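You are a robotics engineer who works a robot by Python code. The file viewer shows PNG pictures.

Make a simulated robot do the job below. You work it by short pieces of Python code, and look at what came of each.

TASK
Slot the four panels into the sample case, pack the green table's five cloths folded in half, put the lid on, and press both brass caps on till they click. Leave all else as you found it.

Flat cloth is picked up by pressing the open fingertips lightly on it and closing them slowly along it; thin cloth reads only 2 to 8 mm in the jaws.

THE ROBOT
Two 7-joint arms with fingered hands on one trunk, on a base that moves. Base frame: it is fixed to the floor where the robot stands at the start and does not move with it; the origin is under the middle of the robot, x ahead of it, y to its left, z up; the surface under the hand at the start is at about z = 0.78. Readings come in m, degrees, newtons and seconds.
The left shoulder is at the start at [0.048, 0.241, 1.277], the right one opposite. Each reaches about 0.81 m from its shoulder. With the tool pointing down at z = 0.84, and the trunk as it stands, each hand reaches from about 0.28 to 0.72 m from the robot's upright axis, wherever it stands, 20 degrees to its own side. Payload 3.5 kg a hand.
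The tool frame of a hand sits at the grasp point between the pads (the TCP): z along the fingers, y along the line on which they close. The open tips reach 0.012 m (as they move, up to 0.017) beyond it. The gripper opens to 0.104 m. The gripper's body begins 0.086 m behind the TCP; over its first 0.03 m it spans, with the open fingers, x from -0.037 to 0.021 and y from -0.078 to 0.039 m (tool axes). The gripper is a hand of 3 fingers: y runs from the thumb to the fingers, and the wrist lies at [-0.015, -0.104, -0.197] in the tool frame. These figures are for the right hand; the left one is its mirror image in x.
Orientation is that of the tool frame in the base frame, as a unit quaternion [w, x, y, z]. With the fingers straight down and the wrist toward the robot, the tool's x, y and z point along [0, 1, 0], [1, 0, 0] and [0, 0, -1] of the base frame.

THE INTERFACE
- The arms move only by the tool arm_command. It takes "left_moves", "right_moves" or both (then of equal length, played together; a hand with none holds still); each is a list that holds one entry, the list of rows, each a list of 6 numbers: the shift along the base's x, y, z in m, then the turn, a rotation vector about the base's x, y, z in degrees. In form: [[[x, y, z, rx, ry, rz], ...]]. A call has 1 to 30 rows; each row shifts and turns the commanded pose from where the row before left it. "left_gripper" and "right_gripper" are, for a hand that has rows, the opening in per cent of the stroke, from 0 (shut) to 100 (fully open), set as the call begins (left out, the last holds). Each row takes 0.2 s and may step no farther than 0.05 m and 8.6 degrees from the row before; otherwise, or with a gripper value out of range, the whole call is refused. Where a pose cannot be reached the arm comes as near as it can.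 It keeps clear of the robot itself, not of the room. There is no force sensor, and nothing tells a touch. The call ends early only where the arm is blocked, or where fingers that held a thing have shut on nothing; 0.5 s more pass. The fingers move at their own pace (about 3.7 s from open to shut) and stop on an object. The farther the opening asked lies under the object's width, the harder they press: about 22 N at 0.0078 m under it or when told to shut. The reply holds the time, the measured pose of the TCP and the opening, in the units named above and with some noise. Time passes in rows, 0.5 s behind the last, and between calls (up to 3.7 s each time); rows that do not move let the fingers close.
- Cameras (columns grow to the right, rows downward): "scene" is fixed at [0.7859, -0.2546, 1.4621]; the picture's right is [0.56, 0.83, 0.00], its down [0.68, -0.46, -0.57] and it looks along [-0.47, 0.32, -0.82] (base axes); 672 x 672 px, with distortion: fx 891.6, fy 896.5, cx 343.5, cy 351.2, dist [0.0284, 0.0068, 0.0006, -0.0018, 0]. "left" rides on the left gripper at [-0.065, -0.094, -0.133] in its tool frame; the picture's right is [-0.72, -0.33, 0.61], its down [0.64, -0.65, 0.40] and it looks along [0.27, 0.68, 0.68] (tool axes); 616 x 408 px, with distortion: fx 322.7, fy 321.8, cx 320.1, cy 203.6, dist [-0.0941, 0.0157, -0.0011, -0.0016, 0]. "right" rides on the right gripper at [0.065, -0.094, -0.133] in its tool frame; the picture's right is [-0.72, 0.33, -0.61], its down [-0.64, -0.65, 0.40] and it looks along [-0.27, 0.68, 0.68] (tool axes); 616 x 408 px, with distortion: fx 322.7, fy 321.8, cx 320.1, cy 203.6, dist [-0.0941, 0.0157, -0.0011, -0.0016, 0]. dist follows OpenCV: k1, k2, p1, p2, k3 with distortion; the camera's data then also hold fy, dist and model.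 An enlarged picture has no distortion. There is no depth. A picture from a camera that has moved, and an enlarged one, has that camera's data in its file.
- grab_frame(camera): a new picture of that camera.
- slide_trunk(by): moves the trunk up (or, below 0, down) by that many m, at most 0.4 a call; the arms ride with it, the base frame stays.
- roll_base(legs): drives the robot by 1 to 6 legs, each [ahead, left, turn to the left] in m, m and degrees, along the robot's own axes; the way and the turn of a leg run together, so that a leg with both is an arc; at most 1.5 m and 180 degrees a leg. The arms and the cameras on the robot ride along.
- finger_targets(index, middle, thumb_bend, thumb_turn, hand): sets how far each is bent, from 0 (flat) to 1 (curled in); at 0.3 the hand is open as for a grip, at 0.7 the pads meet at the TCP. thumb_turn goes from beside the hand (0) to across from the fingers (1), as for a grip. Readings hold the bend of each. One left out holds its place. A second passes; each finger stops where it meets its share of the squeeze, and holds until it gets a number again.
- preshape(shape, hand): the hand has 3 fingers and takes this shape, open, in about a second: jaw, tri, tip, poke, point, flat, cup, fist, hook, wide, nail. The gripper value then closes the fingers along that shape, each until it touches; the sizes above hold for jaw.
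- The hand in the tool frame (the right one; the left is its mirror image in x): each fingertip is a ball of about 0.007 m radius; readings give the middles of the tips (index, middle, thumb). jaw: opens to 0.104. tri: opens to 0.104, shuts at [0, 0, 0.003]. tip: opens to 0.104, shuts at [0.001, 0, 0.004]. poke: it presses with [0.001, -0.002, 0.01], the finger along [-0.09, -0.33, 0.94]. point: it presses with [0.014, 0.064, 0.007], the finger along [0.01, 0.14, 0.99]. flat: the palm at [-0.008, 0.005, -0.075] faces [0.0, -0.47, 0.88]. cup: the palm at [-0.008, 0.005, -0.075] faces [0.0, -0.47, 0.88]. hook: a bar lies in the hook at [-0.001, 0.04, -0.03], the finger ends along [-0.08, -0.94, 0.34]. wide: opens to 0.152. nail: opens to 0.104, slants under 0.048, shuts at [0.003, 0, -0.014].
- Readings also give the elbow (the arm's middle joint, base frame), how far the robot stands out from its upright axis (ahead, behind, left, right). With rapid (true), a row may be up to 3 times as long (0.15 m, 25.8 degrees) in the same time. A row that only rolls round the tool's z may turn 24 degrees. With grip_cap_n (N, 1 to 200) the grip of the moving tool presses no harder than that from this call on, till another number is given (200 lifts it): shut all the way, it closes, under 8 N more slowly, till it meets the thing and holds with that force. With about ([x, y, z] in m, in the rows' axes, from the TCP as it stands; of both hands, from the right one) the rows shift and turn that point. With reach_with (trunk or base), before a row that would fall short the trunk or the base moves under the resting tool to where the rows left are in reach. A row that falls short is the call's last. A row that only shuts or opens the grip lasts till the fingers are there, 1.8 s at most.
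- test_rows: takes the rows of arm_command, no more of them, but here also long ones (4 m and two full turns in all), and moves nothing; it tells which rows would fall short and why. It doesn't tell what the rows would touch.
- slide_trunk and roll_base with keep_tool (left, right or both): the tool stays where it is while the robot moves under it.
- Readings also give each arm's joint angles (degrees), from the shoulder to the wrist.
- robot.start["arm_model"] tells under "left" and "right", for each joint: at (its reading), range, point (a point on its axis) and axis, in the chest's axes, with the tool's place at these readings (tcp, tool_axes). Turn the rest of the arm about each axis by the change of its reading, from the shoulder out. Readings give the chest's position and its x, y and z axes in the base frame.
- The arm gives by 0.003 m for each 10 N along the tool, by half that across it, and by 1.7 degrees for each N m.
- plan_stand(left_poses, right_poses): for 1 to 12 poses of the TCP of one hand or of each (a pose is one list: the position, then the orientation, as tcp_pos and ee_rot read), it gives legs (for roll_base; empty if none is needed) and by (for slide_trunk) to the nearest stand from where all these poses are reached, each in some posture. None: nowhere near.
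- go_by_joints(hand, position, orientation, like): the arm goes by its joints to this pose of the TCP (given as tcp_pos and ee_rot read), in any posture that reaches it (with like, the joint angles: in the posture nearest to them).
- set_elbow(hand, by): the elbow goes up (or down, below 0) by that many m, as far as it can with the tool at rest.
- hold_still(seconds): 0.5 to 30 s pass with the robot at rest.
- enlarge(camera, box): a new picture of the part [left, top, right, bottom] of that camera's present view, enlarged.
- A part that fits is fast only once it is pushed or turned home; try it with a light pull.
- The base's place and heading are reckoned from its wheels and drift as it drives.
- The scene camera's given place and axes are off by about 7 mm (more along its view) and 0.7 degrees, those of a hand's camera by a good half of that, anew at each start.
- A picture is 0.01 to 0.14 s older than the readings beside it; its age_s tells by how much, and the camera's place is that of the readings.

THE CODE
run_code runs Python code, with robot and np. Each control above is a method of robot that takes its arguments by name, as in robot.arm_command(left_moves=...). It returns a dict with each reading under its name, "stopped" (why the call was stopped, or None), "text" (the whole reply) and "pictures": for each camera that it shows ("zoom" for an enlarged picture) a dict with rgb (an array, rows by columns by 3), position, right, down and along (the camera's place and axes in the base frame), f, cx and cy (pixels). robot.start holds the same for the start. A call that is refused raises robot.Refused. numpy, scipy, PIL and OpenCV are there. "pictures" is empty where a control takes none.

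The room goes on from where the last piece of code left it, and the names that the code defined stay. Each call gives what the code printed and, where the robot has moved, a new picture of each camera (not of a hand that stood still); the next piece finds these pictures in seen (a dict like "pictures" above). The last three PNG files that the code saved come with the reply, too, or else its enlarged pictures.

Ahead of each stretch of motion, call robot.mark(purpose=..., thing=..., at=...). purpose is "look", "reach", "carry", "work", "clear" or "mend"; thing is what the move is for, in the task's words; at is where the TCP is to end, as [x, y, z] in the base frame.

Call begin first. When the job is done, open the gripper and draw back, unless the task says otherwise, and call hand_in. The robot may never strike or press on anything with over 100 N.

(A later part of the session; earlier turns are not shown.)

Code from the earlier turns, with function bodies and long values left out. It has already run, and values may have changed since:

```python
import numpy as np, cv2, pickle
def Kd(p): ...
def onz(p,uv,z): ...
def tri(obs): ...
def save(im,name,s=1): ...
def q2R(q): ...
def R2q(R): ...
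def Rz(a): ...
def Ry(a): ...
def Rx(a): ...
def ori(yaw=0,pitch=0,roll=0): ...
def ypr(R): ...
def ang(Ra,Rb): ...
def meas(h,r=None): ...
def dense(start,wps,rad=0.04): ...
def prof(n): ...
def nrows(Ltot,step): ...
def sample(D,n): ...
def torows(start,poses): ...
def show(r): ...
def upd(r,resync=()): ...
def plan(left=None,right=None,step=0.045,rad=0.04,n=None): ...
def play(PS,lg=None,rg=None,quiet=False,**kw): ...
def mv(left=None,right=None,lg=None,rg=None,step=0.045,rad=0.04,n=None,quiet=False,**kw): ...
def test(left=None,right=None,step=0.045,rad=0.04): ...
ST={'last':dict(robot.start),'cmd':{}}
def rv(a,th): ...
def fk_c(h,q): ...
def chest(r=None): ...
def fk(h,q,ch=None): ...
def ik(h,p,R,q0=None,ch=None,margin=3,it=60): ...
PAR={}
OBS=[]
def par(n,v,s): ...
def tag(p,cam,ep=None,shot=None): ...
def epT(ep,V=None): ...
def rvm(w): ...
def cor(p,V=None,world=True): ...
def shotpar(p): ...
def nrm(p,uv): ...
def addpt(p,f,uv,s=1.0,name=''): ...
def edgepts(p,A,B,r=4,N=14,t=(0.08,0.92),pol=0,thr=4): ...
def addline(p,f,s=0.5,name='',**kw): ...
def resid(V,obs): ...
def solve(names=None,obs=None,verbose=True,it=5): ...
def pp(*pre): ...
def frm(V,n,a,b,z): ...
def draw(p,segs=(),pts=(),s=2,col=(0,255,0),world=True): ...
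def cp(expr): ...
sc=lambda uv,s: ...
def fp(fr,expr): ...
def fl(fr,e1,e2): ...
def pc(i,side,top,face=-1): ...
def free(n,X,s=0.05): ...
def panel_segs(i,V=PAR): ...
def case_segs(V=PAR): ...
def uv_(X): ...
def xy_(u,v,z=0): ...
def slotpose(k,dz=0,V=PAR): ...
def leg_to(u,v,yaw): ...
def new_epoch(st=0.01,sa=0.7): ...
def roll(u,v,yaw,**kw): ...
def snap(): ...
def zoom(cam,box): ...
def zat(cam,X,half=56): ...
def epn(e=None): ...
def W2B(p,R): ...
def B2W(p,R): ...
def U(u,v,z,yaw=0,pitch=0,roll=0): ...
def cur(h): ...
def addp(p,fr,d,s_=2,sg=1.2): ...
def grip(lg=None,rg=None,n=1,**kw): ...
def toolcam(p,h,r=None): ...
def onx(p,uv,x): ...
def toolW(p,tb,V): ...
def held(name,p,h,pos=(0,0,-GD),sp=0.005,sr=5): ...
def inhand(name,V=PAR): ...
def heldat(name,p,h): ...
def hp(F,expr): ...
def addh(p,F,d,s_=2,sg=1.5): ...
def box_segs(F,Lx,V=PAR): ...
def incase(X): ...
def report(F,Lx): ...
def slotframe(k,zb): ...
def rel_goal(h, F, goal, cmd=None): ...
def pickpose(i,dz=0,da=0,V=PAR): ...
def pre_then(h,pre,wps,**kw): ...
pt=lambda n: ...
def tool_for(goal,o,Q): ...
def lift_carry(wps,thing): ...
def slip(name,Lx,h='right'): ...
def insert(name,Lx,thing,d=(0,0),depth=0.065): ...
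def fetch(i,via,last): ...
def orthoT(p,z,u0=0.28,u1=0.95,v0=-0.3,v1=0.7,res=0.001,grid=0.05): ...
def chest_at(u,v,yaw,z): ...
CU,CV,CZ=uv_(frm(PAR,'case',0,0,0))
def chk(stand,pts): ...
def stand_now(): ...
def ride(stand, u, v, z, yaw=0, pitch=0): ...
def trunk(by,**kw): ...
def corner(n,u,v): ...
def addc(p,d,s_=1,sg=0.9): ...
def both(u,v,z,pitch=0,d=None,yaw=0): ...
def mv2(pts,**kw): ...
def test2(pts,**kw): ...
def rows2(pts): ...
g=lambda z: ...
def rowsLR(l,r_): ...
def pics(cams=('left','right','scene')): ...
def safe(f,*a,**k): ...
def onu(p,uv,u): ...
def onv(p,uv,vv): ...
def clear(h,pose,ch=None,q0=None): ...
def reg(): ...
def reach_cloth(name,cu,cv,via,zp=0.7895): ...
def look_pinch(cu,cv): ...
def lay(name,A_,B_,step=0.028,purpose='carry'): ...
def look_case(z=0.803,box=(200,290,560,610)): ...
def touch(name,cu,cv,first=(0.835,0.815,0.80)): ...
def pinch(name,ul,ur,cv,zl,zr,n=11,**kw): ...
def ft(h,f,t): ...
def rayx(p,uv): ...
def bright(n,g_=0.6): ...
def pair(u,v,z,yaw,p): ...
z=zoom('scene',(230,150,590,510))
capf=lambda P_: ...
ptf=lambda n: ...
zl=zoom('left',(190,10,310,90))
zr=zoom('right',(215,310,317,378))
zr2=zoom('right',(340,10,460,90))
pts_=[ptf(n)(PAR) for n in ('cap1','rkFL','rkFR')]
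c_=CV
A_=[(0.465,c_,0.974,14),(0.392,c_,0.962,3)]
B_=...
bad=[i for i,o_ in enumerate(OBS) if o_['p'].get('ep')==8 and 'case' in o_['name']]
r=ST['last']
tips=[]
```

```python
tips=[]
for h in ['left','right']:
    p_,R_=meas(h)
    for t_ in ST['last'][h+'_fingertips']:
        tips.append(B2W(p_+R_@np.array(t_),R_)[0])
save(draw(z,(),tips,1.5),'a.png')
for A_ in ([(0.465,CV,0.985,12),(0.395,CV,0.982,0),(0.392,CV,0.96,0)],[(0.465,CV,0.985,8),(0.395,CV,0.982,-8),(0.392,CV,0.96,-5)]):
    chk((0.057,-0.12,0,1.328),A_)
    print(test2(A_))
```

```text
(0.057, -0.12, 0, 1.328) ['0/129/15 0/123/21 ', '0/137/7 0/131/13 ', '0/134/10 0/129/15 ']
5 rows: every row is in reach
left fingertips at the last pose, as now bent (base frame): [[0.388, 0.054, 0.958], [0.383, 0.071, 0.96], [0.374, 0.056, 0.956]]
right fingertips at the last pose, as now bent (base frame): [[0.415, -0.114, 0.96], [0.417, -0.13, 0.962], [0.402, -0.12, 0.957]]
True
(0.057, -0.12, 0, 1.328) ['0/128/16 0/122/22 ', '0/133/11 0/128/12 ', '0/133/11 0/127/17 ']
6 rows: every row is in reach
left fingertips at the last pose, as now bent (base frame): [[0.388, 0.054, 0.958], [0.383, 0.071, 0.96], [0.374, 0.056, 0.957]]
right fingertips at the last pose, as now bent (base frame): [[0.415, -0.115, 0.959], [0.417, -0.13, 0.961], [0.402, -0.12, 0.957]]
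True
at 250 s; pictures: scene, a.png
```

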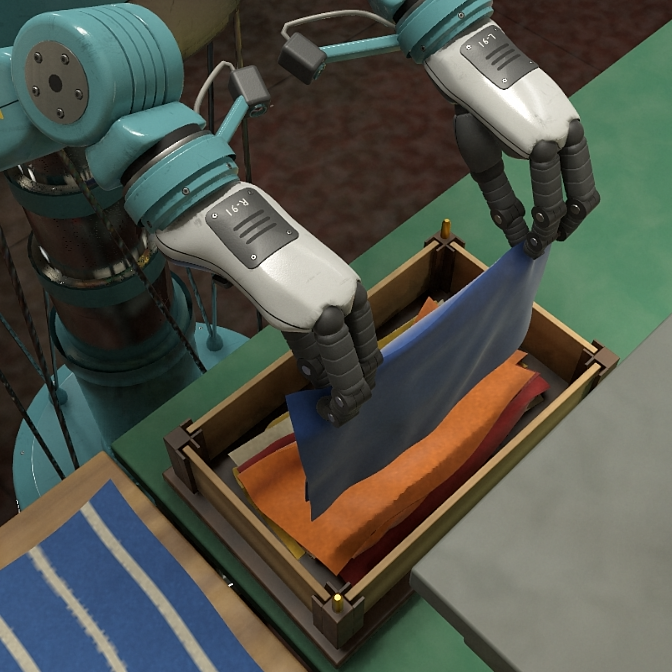

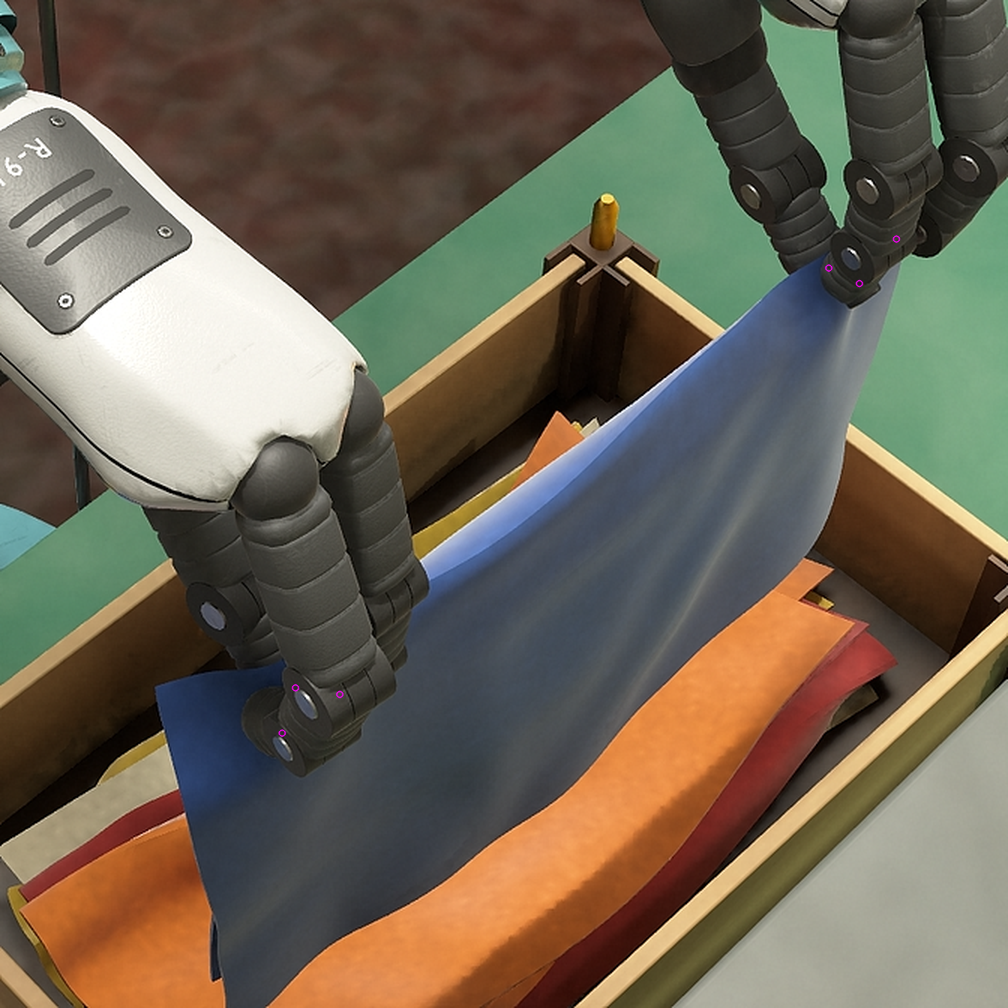

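```python
A_=[(0.47,CV,0.985,10),(0.422,CV,0.977,3),(0.40,CV,0.957,0)]
B_=[(0.402,CV,0.947,0),(0.411,CV,0.933,0),(0.429,CV,0.917,0),(0.452,CV,0.900,1),(0.476,CV,0.883,3),(0.498,CV,0.866,6),(0.515,CV,0.852,8),(0.525,CV,0.843,9)]
assert test2(A_+B_)
lay('blue',A_,B_)
look_case(0.825)
```

```text
9 rows: every row is in reach
left fingertips at the last pose, as now bent (base frame): [[0.52, 0.077, 0.842], [0.514, 0.093, 0.844], [0.506, 0.079, 0.838]]
right fingertips at the last pose, as now bent (base frame): [[0.547, -0.092, 0.843], [0.548, -0.108, 0.845], [0.534, -0.097, 0.838]]
t 253.0 stopped: None base [0.0723, -0.1134, 9.8] chest [0.0881, -0.1095, 1.3283]
  left [0.5135 0.0814 0.8431] ypr [9.8 8.8 0.2] w 0.0 err mm [-0.  -0.2 -0.3] deg 0.3 J [12.2, 12.8, -37.2, 92.9, -15.0, -57.2, 45.2] elb [0.1271, 0.192, 1.037]
  right [ 0.5449 -0.0977  0.8434] ypr [9.7 9.  0.1] w 0.0 err mm [0.7 0.1 0. ] deg 0.1 J [17.3, 10.2, -46.2, 88.8, -18.4, -60.8, 54.4] elb [0.248, -0.359, 1.041]
at 253 s; pictures: scene, right, left, a.png, b.png
```

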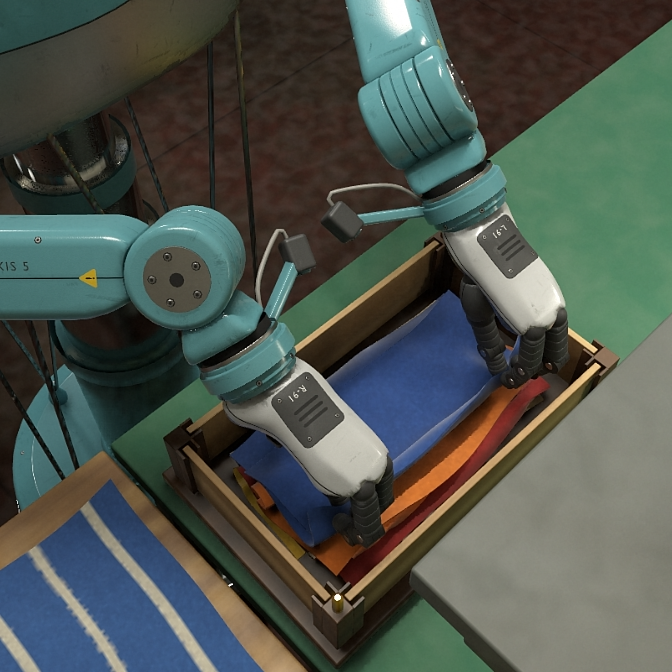

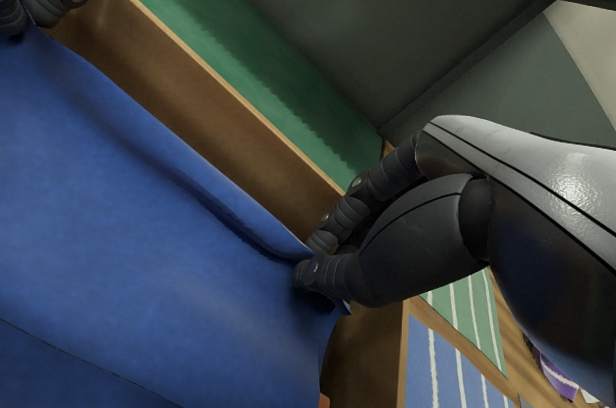

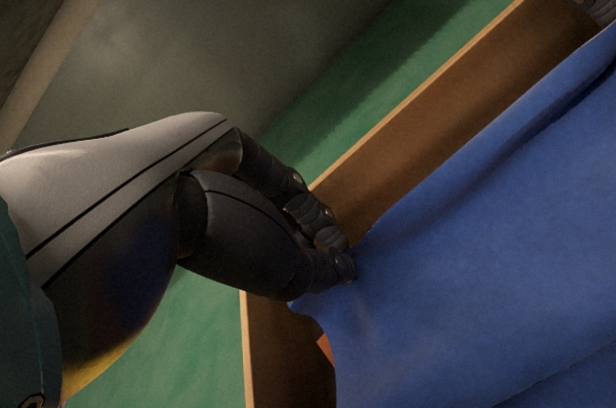

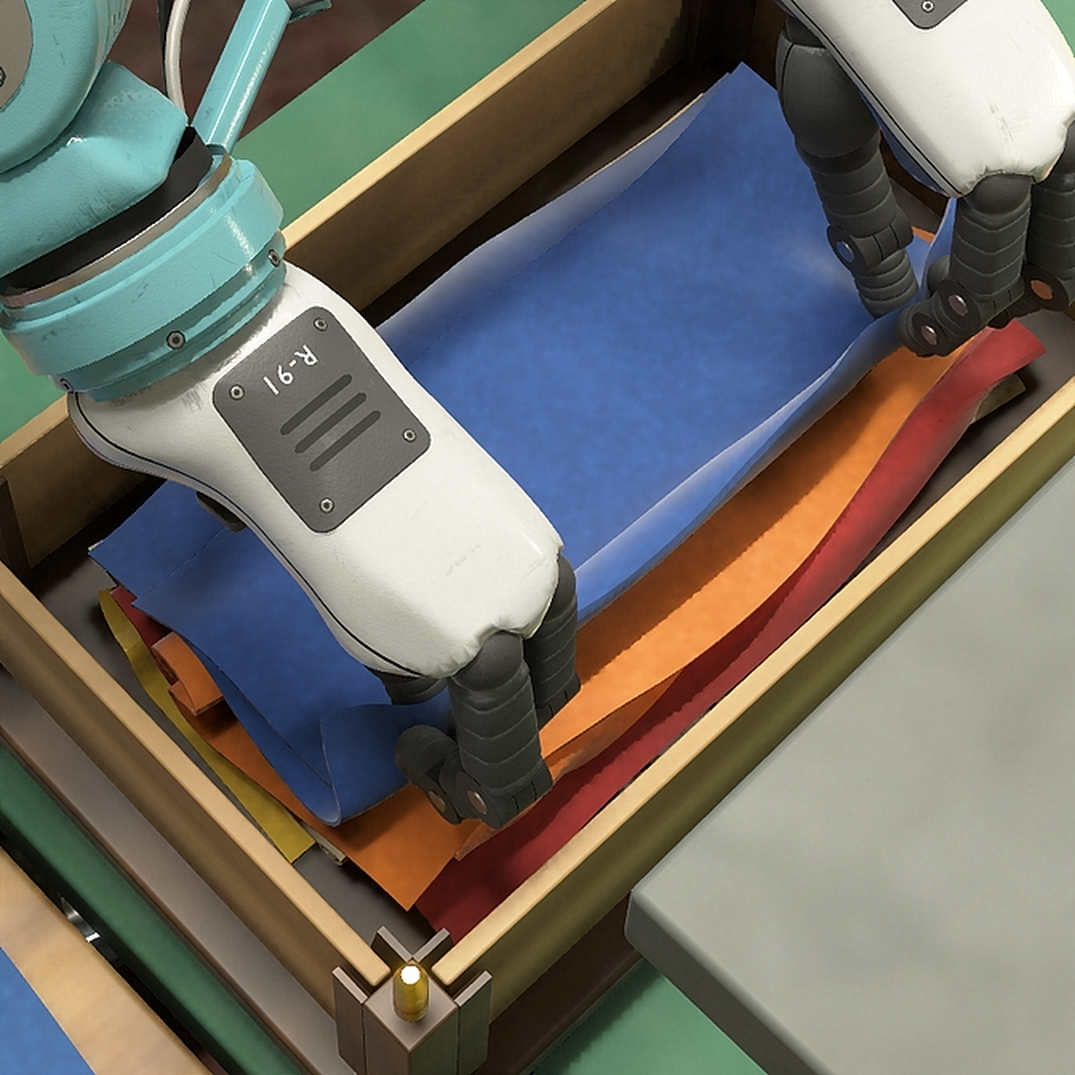

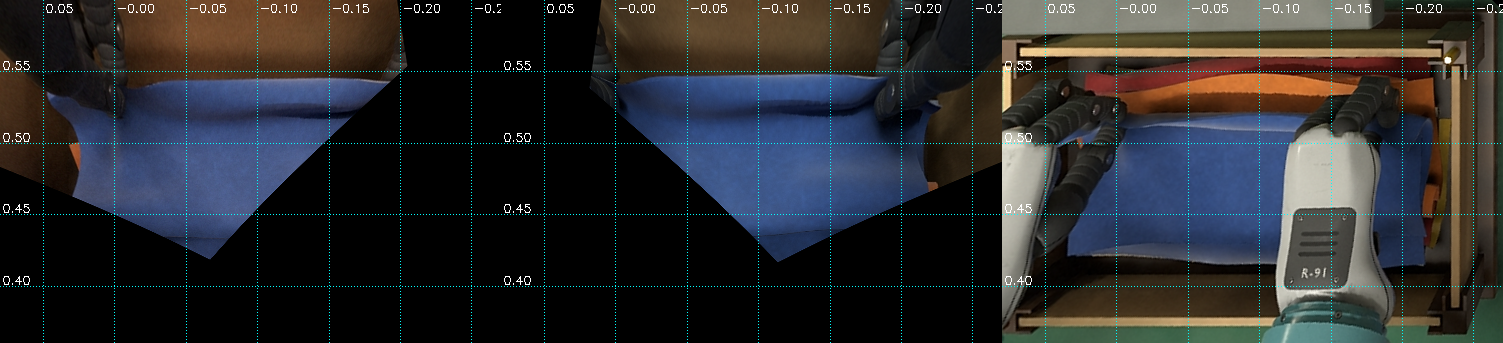

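```python
za=zoom('scene',(215,430,345,560)); save(za['rgb'],'a.png',1.5)
zb=zoom('right',(240,270,440,408)); save(255*(zb['rgb']/255.)**0.7,'b.png',1.5)
zc=zoom('left',(250,270,450,408)); save(255*(zc['rgb']/255.)**0.7,'c.png',1.5)
```

```text
at 253 s; pictures: a.png, b.png, c.png
```

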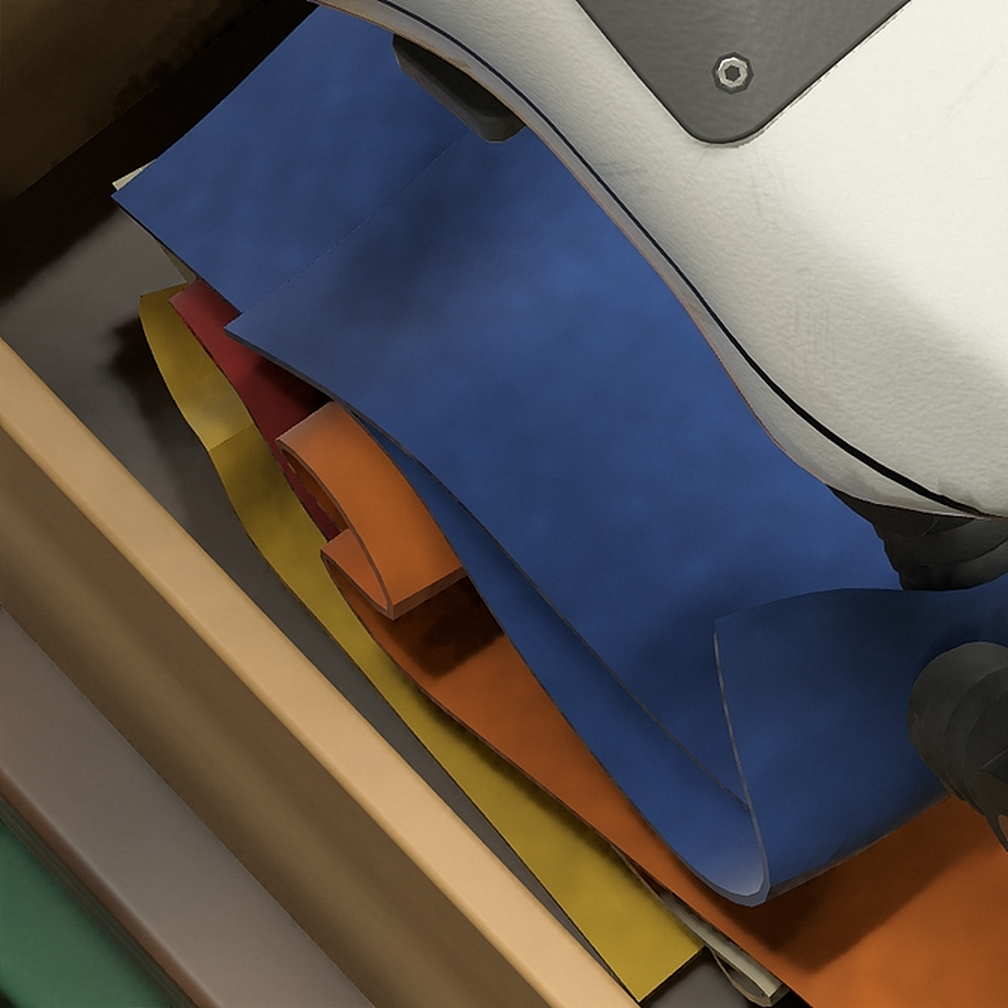

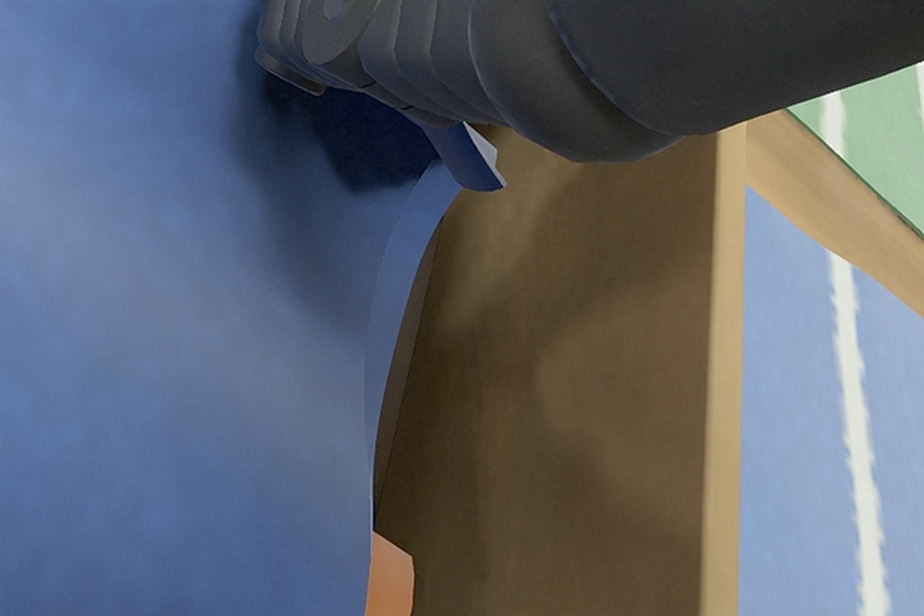

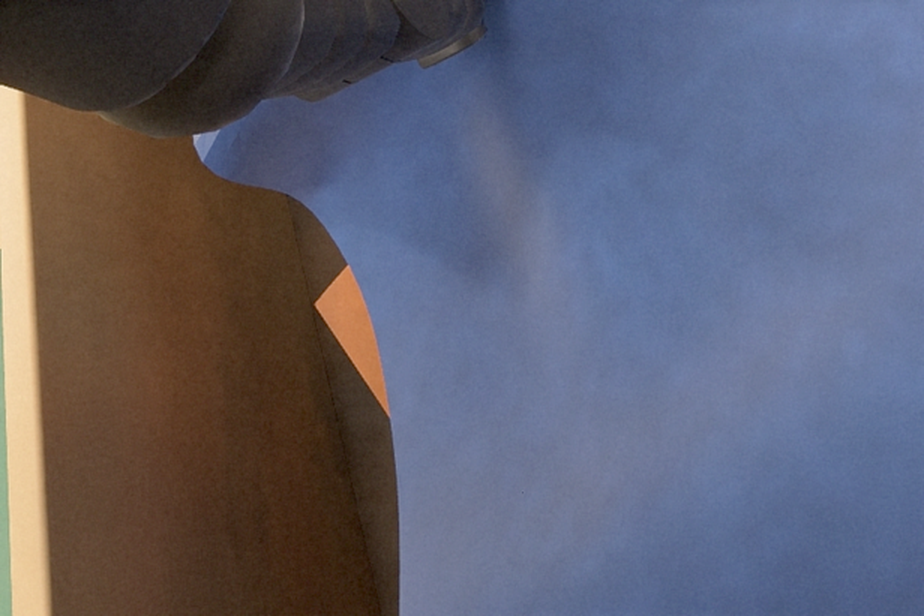

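```python
Pl=[(0.517,CV,0.850,8),(0.498,CV,0.869,6),(0.474,CV,0.891,3),(0.449,CV,0.915,1),(0.429,CV,0.94,0),(0.42,CV,0.962,0),(0.42,CV,0.978,0),(0.42,CV,0.984,0)]
assert test2(Pl)
robot.mark(purpose='mend',thing='the orange cloth under the blue one',at=list(map(float,both(*Pl[-1])[1][0])))
safe(play,rows2(Pl))
look_case(0.825)
```

```text
5 rows: every row is in reach
left fingertips at the last pose, as now bent (base frame): [[0.416, 0.059, 0.982], [0.41, 0.075, 0.984], [0.402, 0.061, 0.98]]
right fingertips at the last pose, as now bent (base frame): [[0.443, -0.11, 0.983], [0.445, -0.126, 0.985], [0.43, -0.115, 0.98]]
t 255.0 stopped: None base [0.0723, -0.1134, 9.8] chest [0.0883, -0.1092, 1.3283]
  left [0.4098 0.0641 0.9844] ypr [ 9.9  0.2 -0.1] w 0.0 err mm [-0.2  0.2  0. ] deg 0.3 J [9.0, 14.9, -36.3, 132.4, -7.4, -98.7, 37.0] elb [0.109, 0.201, 1.036]
  right [ 0.4411 -0.1153  0.9844] ypr [ 9.8 -0.1 -0.1] w 0.0 err mm [0.4 0.2 0. ] deg 0.2 J [14.7, 10.6, -45.4, 127.4, -11.1, -102.2, 43.2] elb [0.236, -0.363, 1.038]
at 256 s; pictures: scene, right, left, a.png, b.png
```

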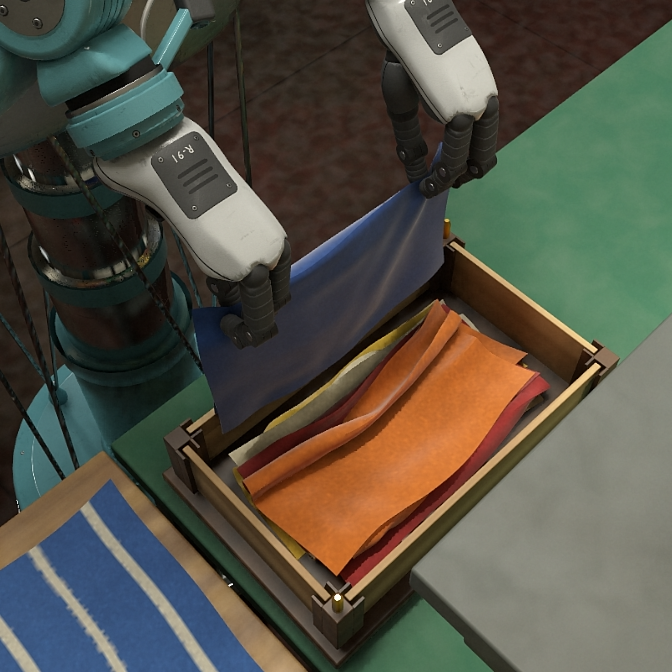

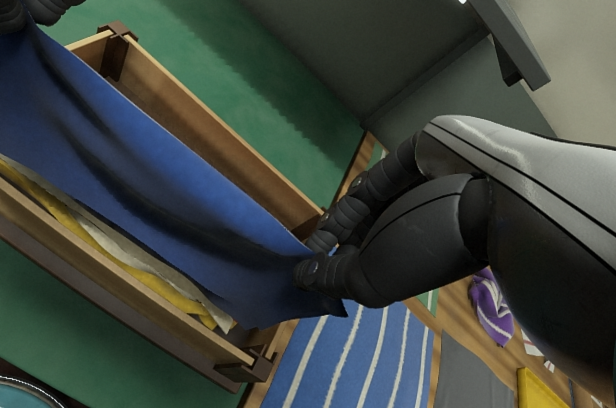

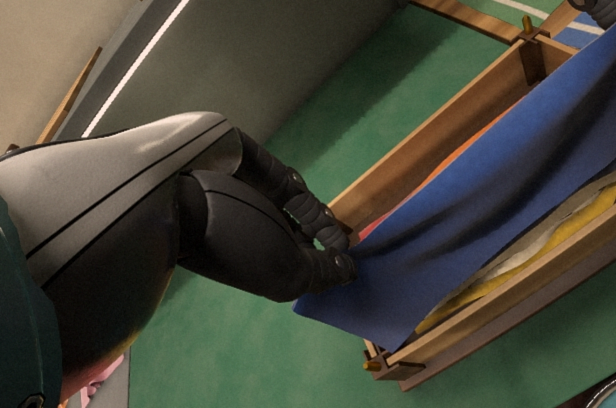

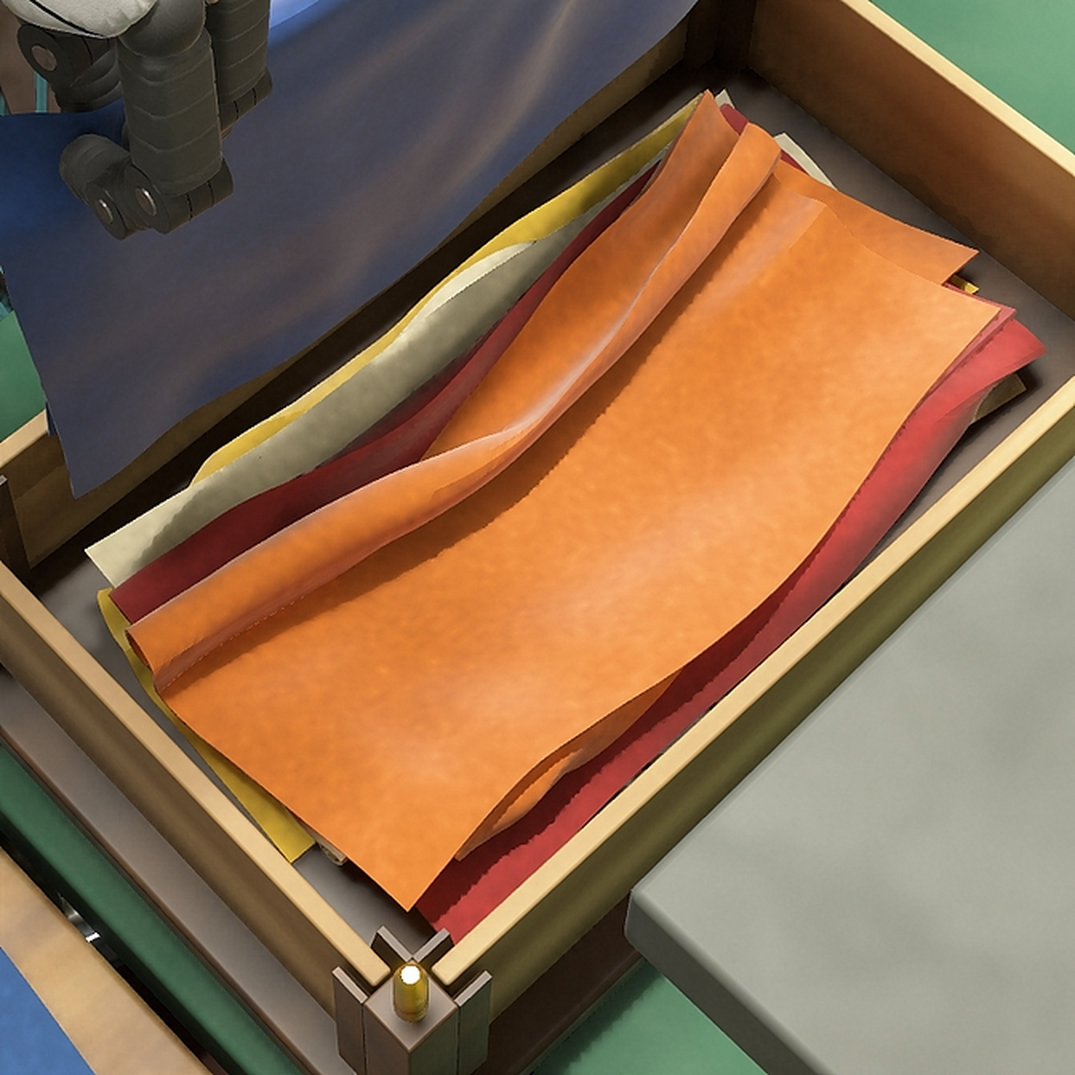

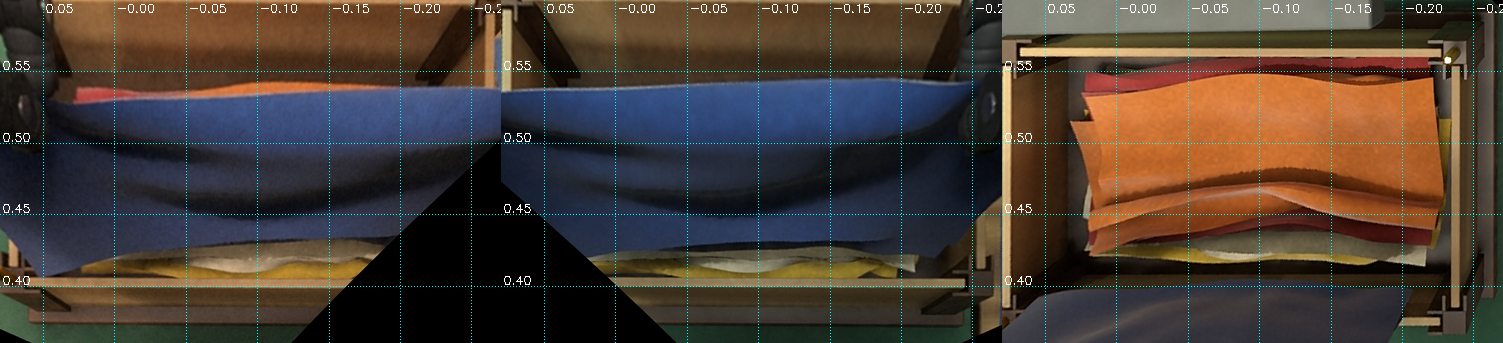

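```python
Wb=[(0.46,CV,0.997,4),(0.522,CV,0.992,6),(0.52,CV,0.94,5),(0.465,CV,0.908,0),(0.41,CV,0.903,-4),(0.388,CV,0.922,-4),(0.388,CV,0.96,-2),(0.40,CV,0.977,0),(0.425,CV,0.979,0)]
assert test2(Wb)
robot.mark(purpose='mend',thing='the orange cloth under the blue one',at=list(map(float,both(*Wb[-1])[1][0])))
PS=plan([both(*p)[0] for p in Wb],[both(*p)[1] for p in Wb],step=0.022,rad=0.03)
print(len(PS['left']))
safe(play,PS)
look_case(0.825)
```

```text
10 rows: every row is in reach
left fingertips at the last pose, as now bent (base frame): [[0.421, 0.06, 0.977], [0.415, 0.076, 0.979], [0.407, 0.061, 0.975]]
right fingertips at the last pose, as now bent (base frame): [[0.448, -0.109, 0.979], [0.45, -0.125, 0.981], [0.435, -0.114, 0.976]]
19
t 260.5 stopped: None base [0.0723, -0.1134, 9.8] chest [0.0885, -0.1093, 1.3287]
  left [0.415  0.0643 0.9792] ypr [ 9.8 -0.1  0.1] w 0.0 err mm [ 0.  -0.4 -0.2] deg 0.2 J [8.8, 13.9, -35.3, 130.7, -7.5, -97.6, 35.7] elb [0.109, 0.196, 1.035]
  right [ 0.4458 -0.115   0.9788] ypr [ 9.7 -0.1 -0.1] w 0.0 err mm [ 0.1 -0.3 -0.6] deg 0.1 J [16.9, 12.9, -47.5, 126.0, -8.8, -101.3, 46.8] elb [0.248, -0.373, 1.043]
at 261 s; pictures: scene, right, left, a.png, b.png
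```

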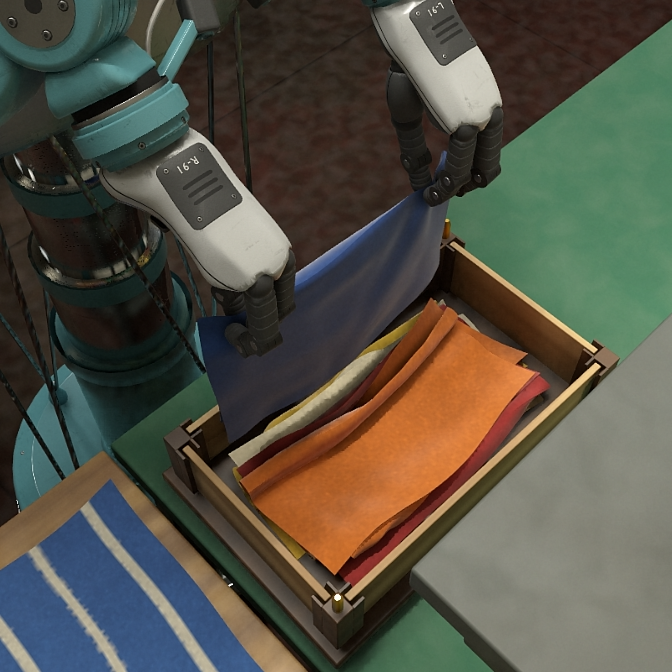

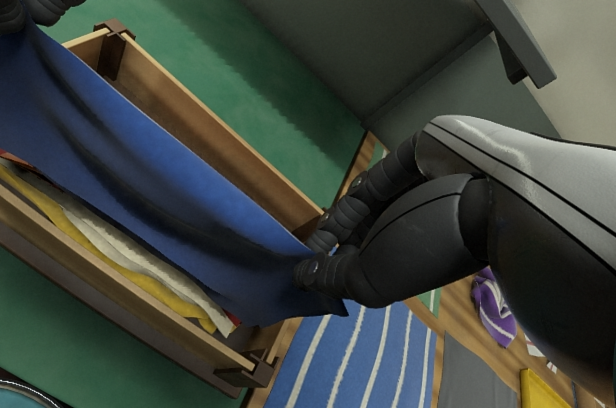

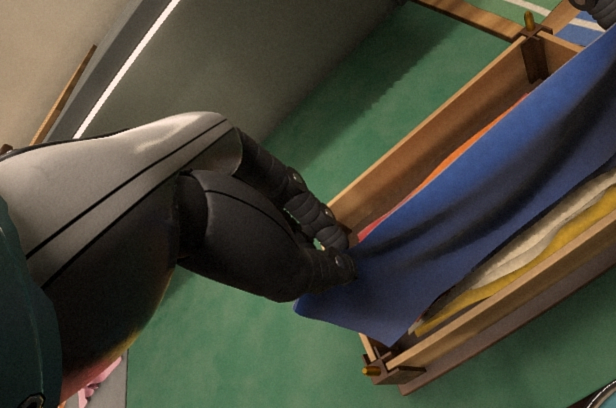

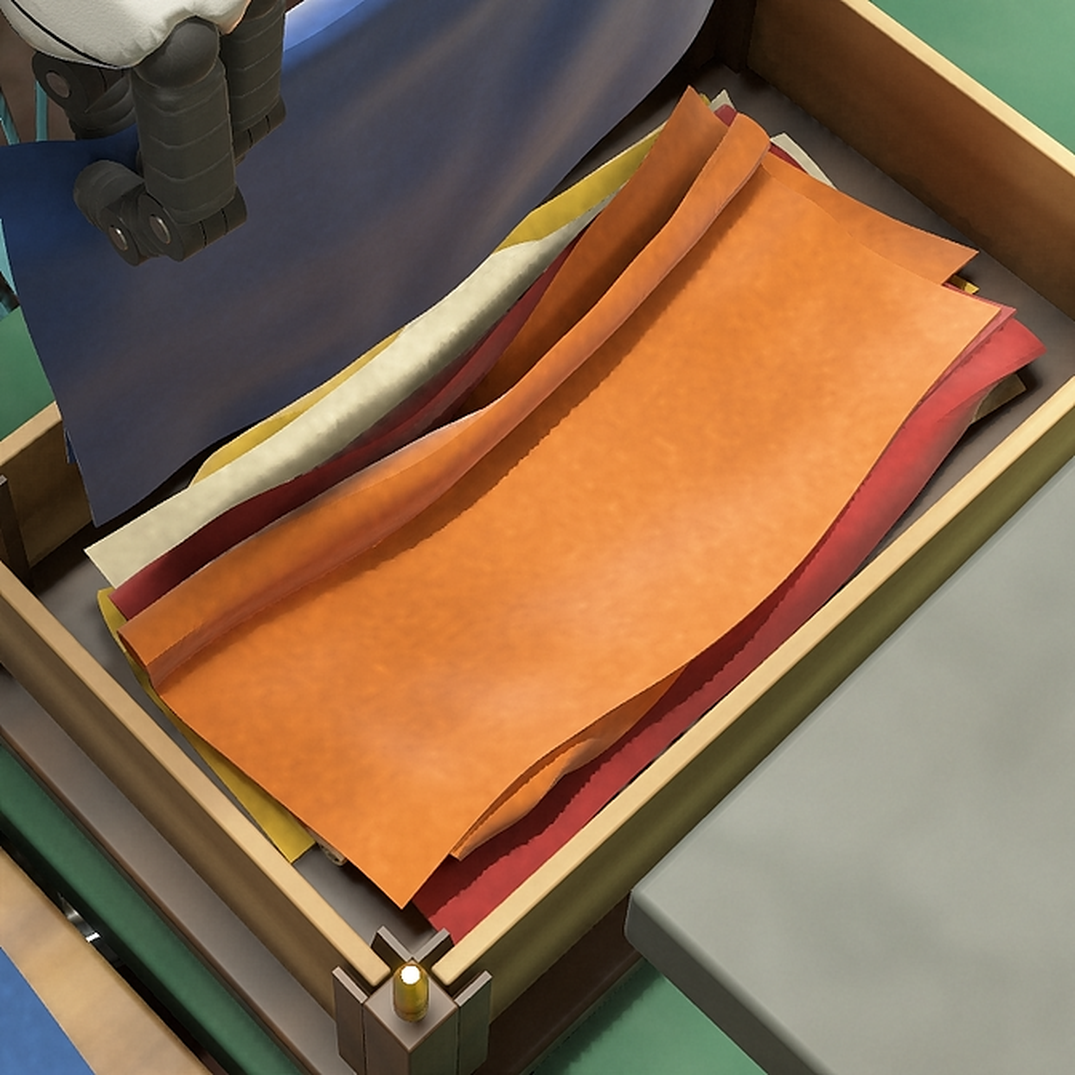

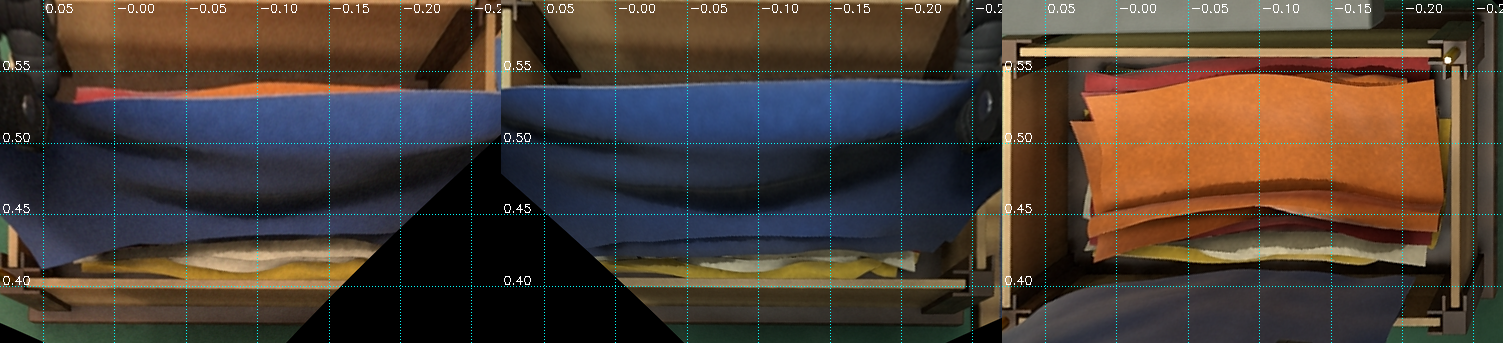

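```python
B_=[(0.425,CV,0.968,0),(0.426,CV,0.957,0),(0.431,CV,0.946,0),(0.441,CV,0.935,1),(0.456,CV,0.922,2),(0.473,CV,0.908,4),(0.490,CV,0.892,7),(0.504,CV,0.876,10),(0.515,CV,0.861,13),(0.523,CV,0.849,16),(0.527,CV,0.842,18)]
assert test2(B_)
robot.mark(purpose='carry',thing='the blue cloth',at=list(map(float,both(*B_[-1])[1][0])))
safe(play,rows2(B_))
look_case(0.825)
```

```text
5 rows: every row is in reach
left fingertips at the last pose, as now bent (base frame): [[0.522, 0.077, 0.842], [0.516, 0.093, 0.843], [0.509, 0.079, 0.836]]
right fingertips at the last pose, as now bent (base frame): [[0.549, -0.092, 0.842], [0.55, -0.108, 0.844], [0.537, -0.097, 0.835]]
t 264.4 stopped: None base [0.0723, -0.1134, 9.8] chest [0.0882, -0.1093, 1.3287]
  left [0.5157 0.0817 0.8419] ypr [ 9.8 18.2 -0.2] w 0.0 err mm [ 0.2 -0.2 -0.5] deg 0.3 J [7.0, 12.0, -36.0, 92.3, -28.4, -46.9, 52.5] elb [0.102, 0.184, 1.032]
  right [ 0.5467 -0.0973  0.8425] ypr [ 9.5 18.1  0.1] w 0.0003 err mm [0.5 0.1 0.1] deg 0.2 J [15.2, 12.2, -50.2, 88.2, -31.3, -55.2, 66.0] elb [0.238, -0.37, 1.039]
at 264 s; pictures: scene, right, left, a.png, b.png
```

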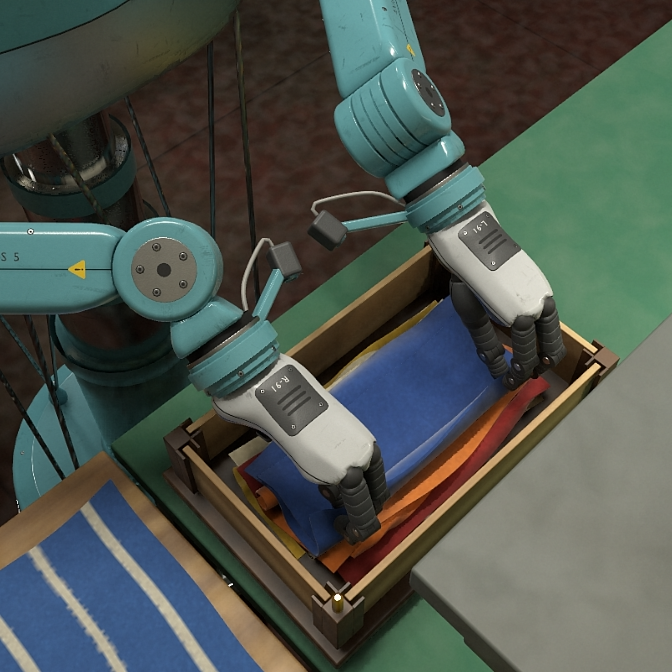

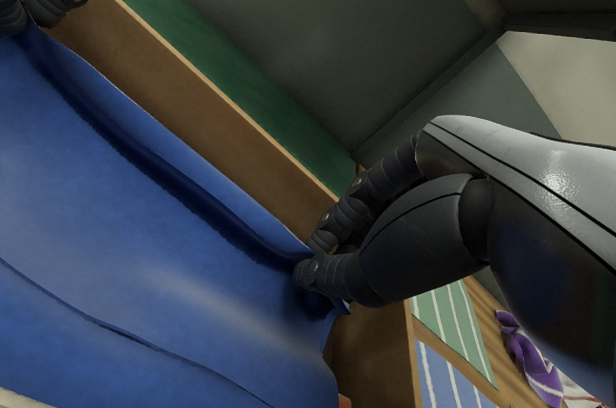

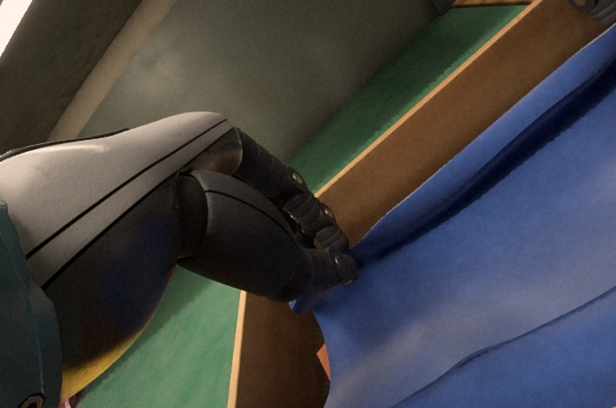

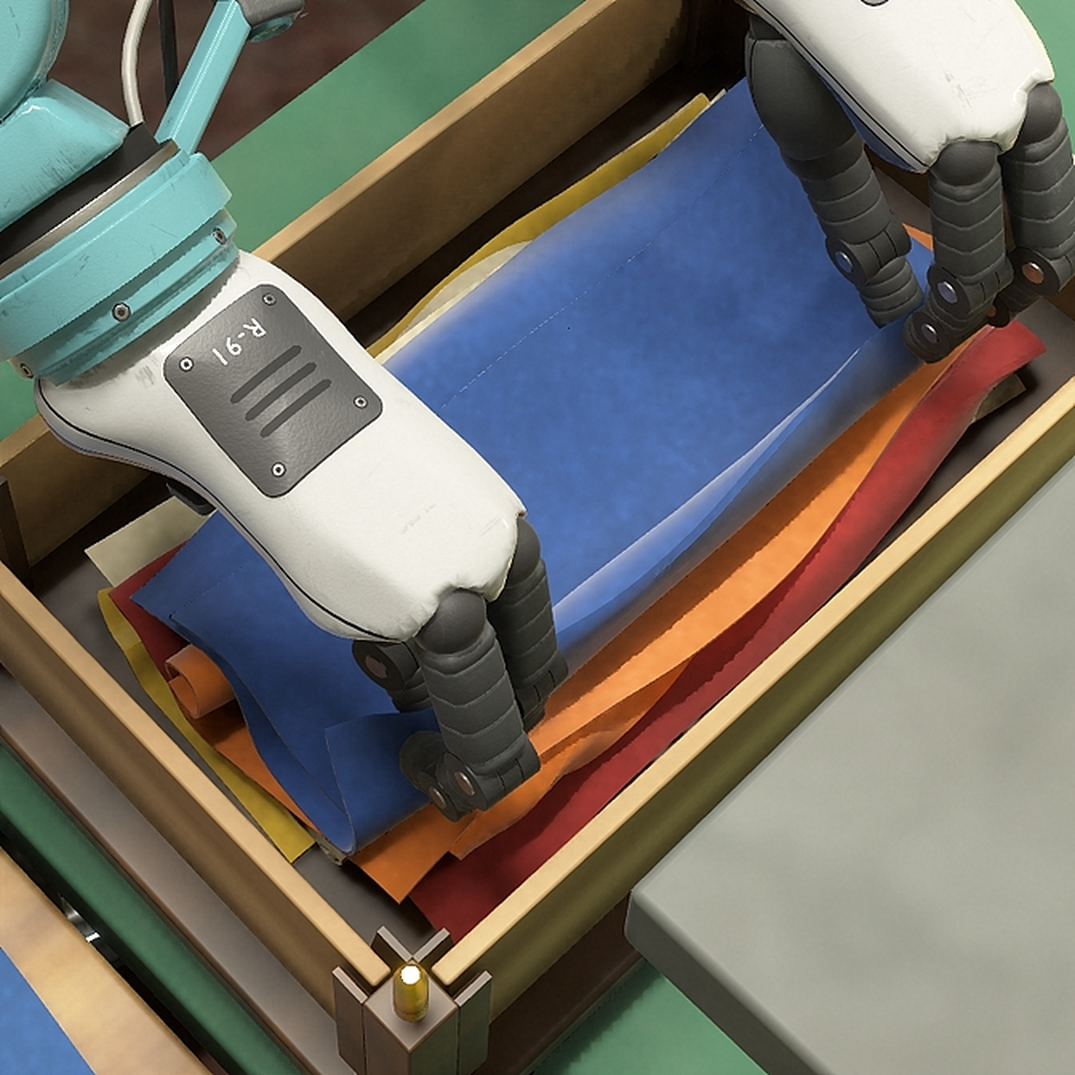

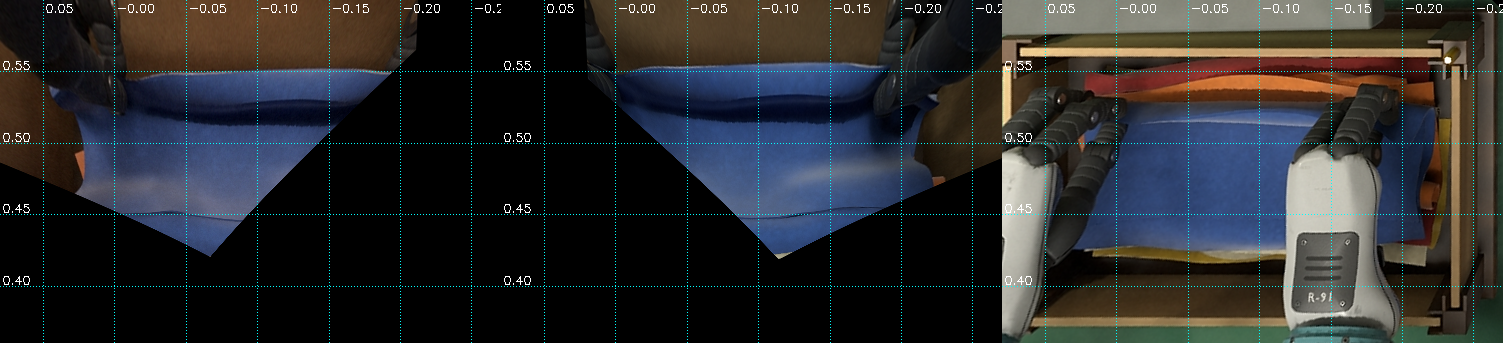

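```python
Wp=[(0.508,CV,0.866,12),(0.475,CV,0.90,5),(0.44,CV,0.94,1),(0.432,CV,0.975,1),(0.46,CV,0.997,4),(0.553,CV,0.995,8),(0.553,CV,0.958,8)]
B_=[(0.549,CV,.946,8),(0.539,CV,.933,7),(0.523,CV,.918,5),(0.505,CV,.903,3),(0.486,CV,.887,0),(0.468,CV,.871,-3),(0.454,CV,.857,-6),(0.445,CV,.847,-9),(0.44,CV,.841,-11)]
assert test2(Wp+B_)
PS=plan([both(*p)[0] for p in Wp],[both(*p)[1] for p in Wp],step=0.026,rad=0.03)
E=rows2(B_)
PS={h:list(PS[h])+list(E[h]) for h in PS}
print(len(PS['left']))
robot.mark(purpose='mend',thing='the blue cloth',at=list(map(float,both(*B_[-1])[1][0])))
safe(play,PS)
look_case(0.825)
```

```text
13 rows: every row is in reach
left fingertips at the last pose, as now bent (base frame): [[0.436, 0.062, 0.838], [0.429, 0.079, 0.841], [0.421, 0.064, 0.839]]
right fingertips at the last pose, as now bent (base frame): [[0.463, -0.106, 0.84], [0.465, -0.122, 0.842], [0.449, -0.112, 0.84]]
23
t 269.5 stopped: None base [0.0723, -0.1134, 9.8] chest [0.0882, -0.1094, 1.3282]
  left [0.43   0.0676 0.841 ] ypr [  9.8 -11.    0. ] w 0.0 err mm [ 0.3  0.3 -0.4] deg 0.1 J [9.2, 13.1, -35.1, 102.6, -1.1, -79.0, 37.0] elb [0.112, 0.192, 1.034]
  right [ 0.4605 -0.1117  0.8412] ypr [  9.8 -11.    0. ] w 0.0003 err mm [ 0.   0.4 -0.2] deg 0.1 J [17.0, 13.0, -48.0, 98.5, -0.3, -81.1, 49.6] elb [0.248, -0.373, 1.042]
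at 269 s; pictures: scene, right, left, a.png, b.png
```

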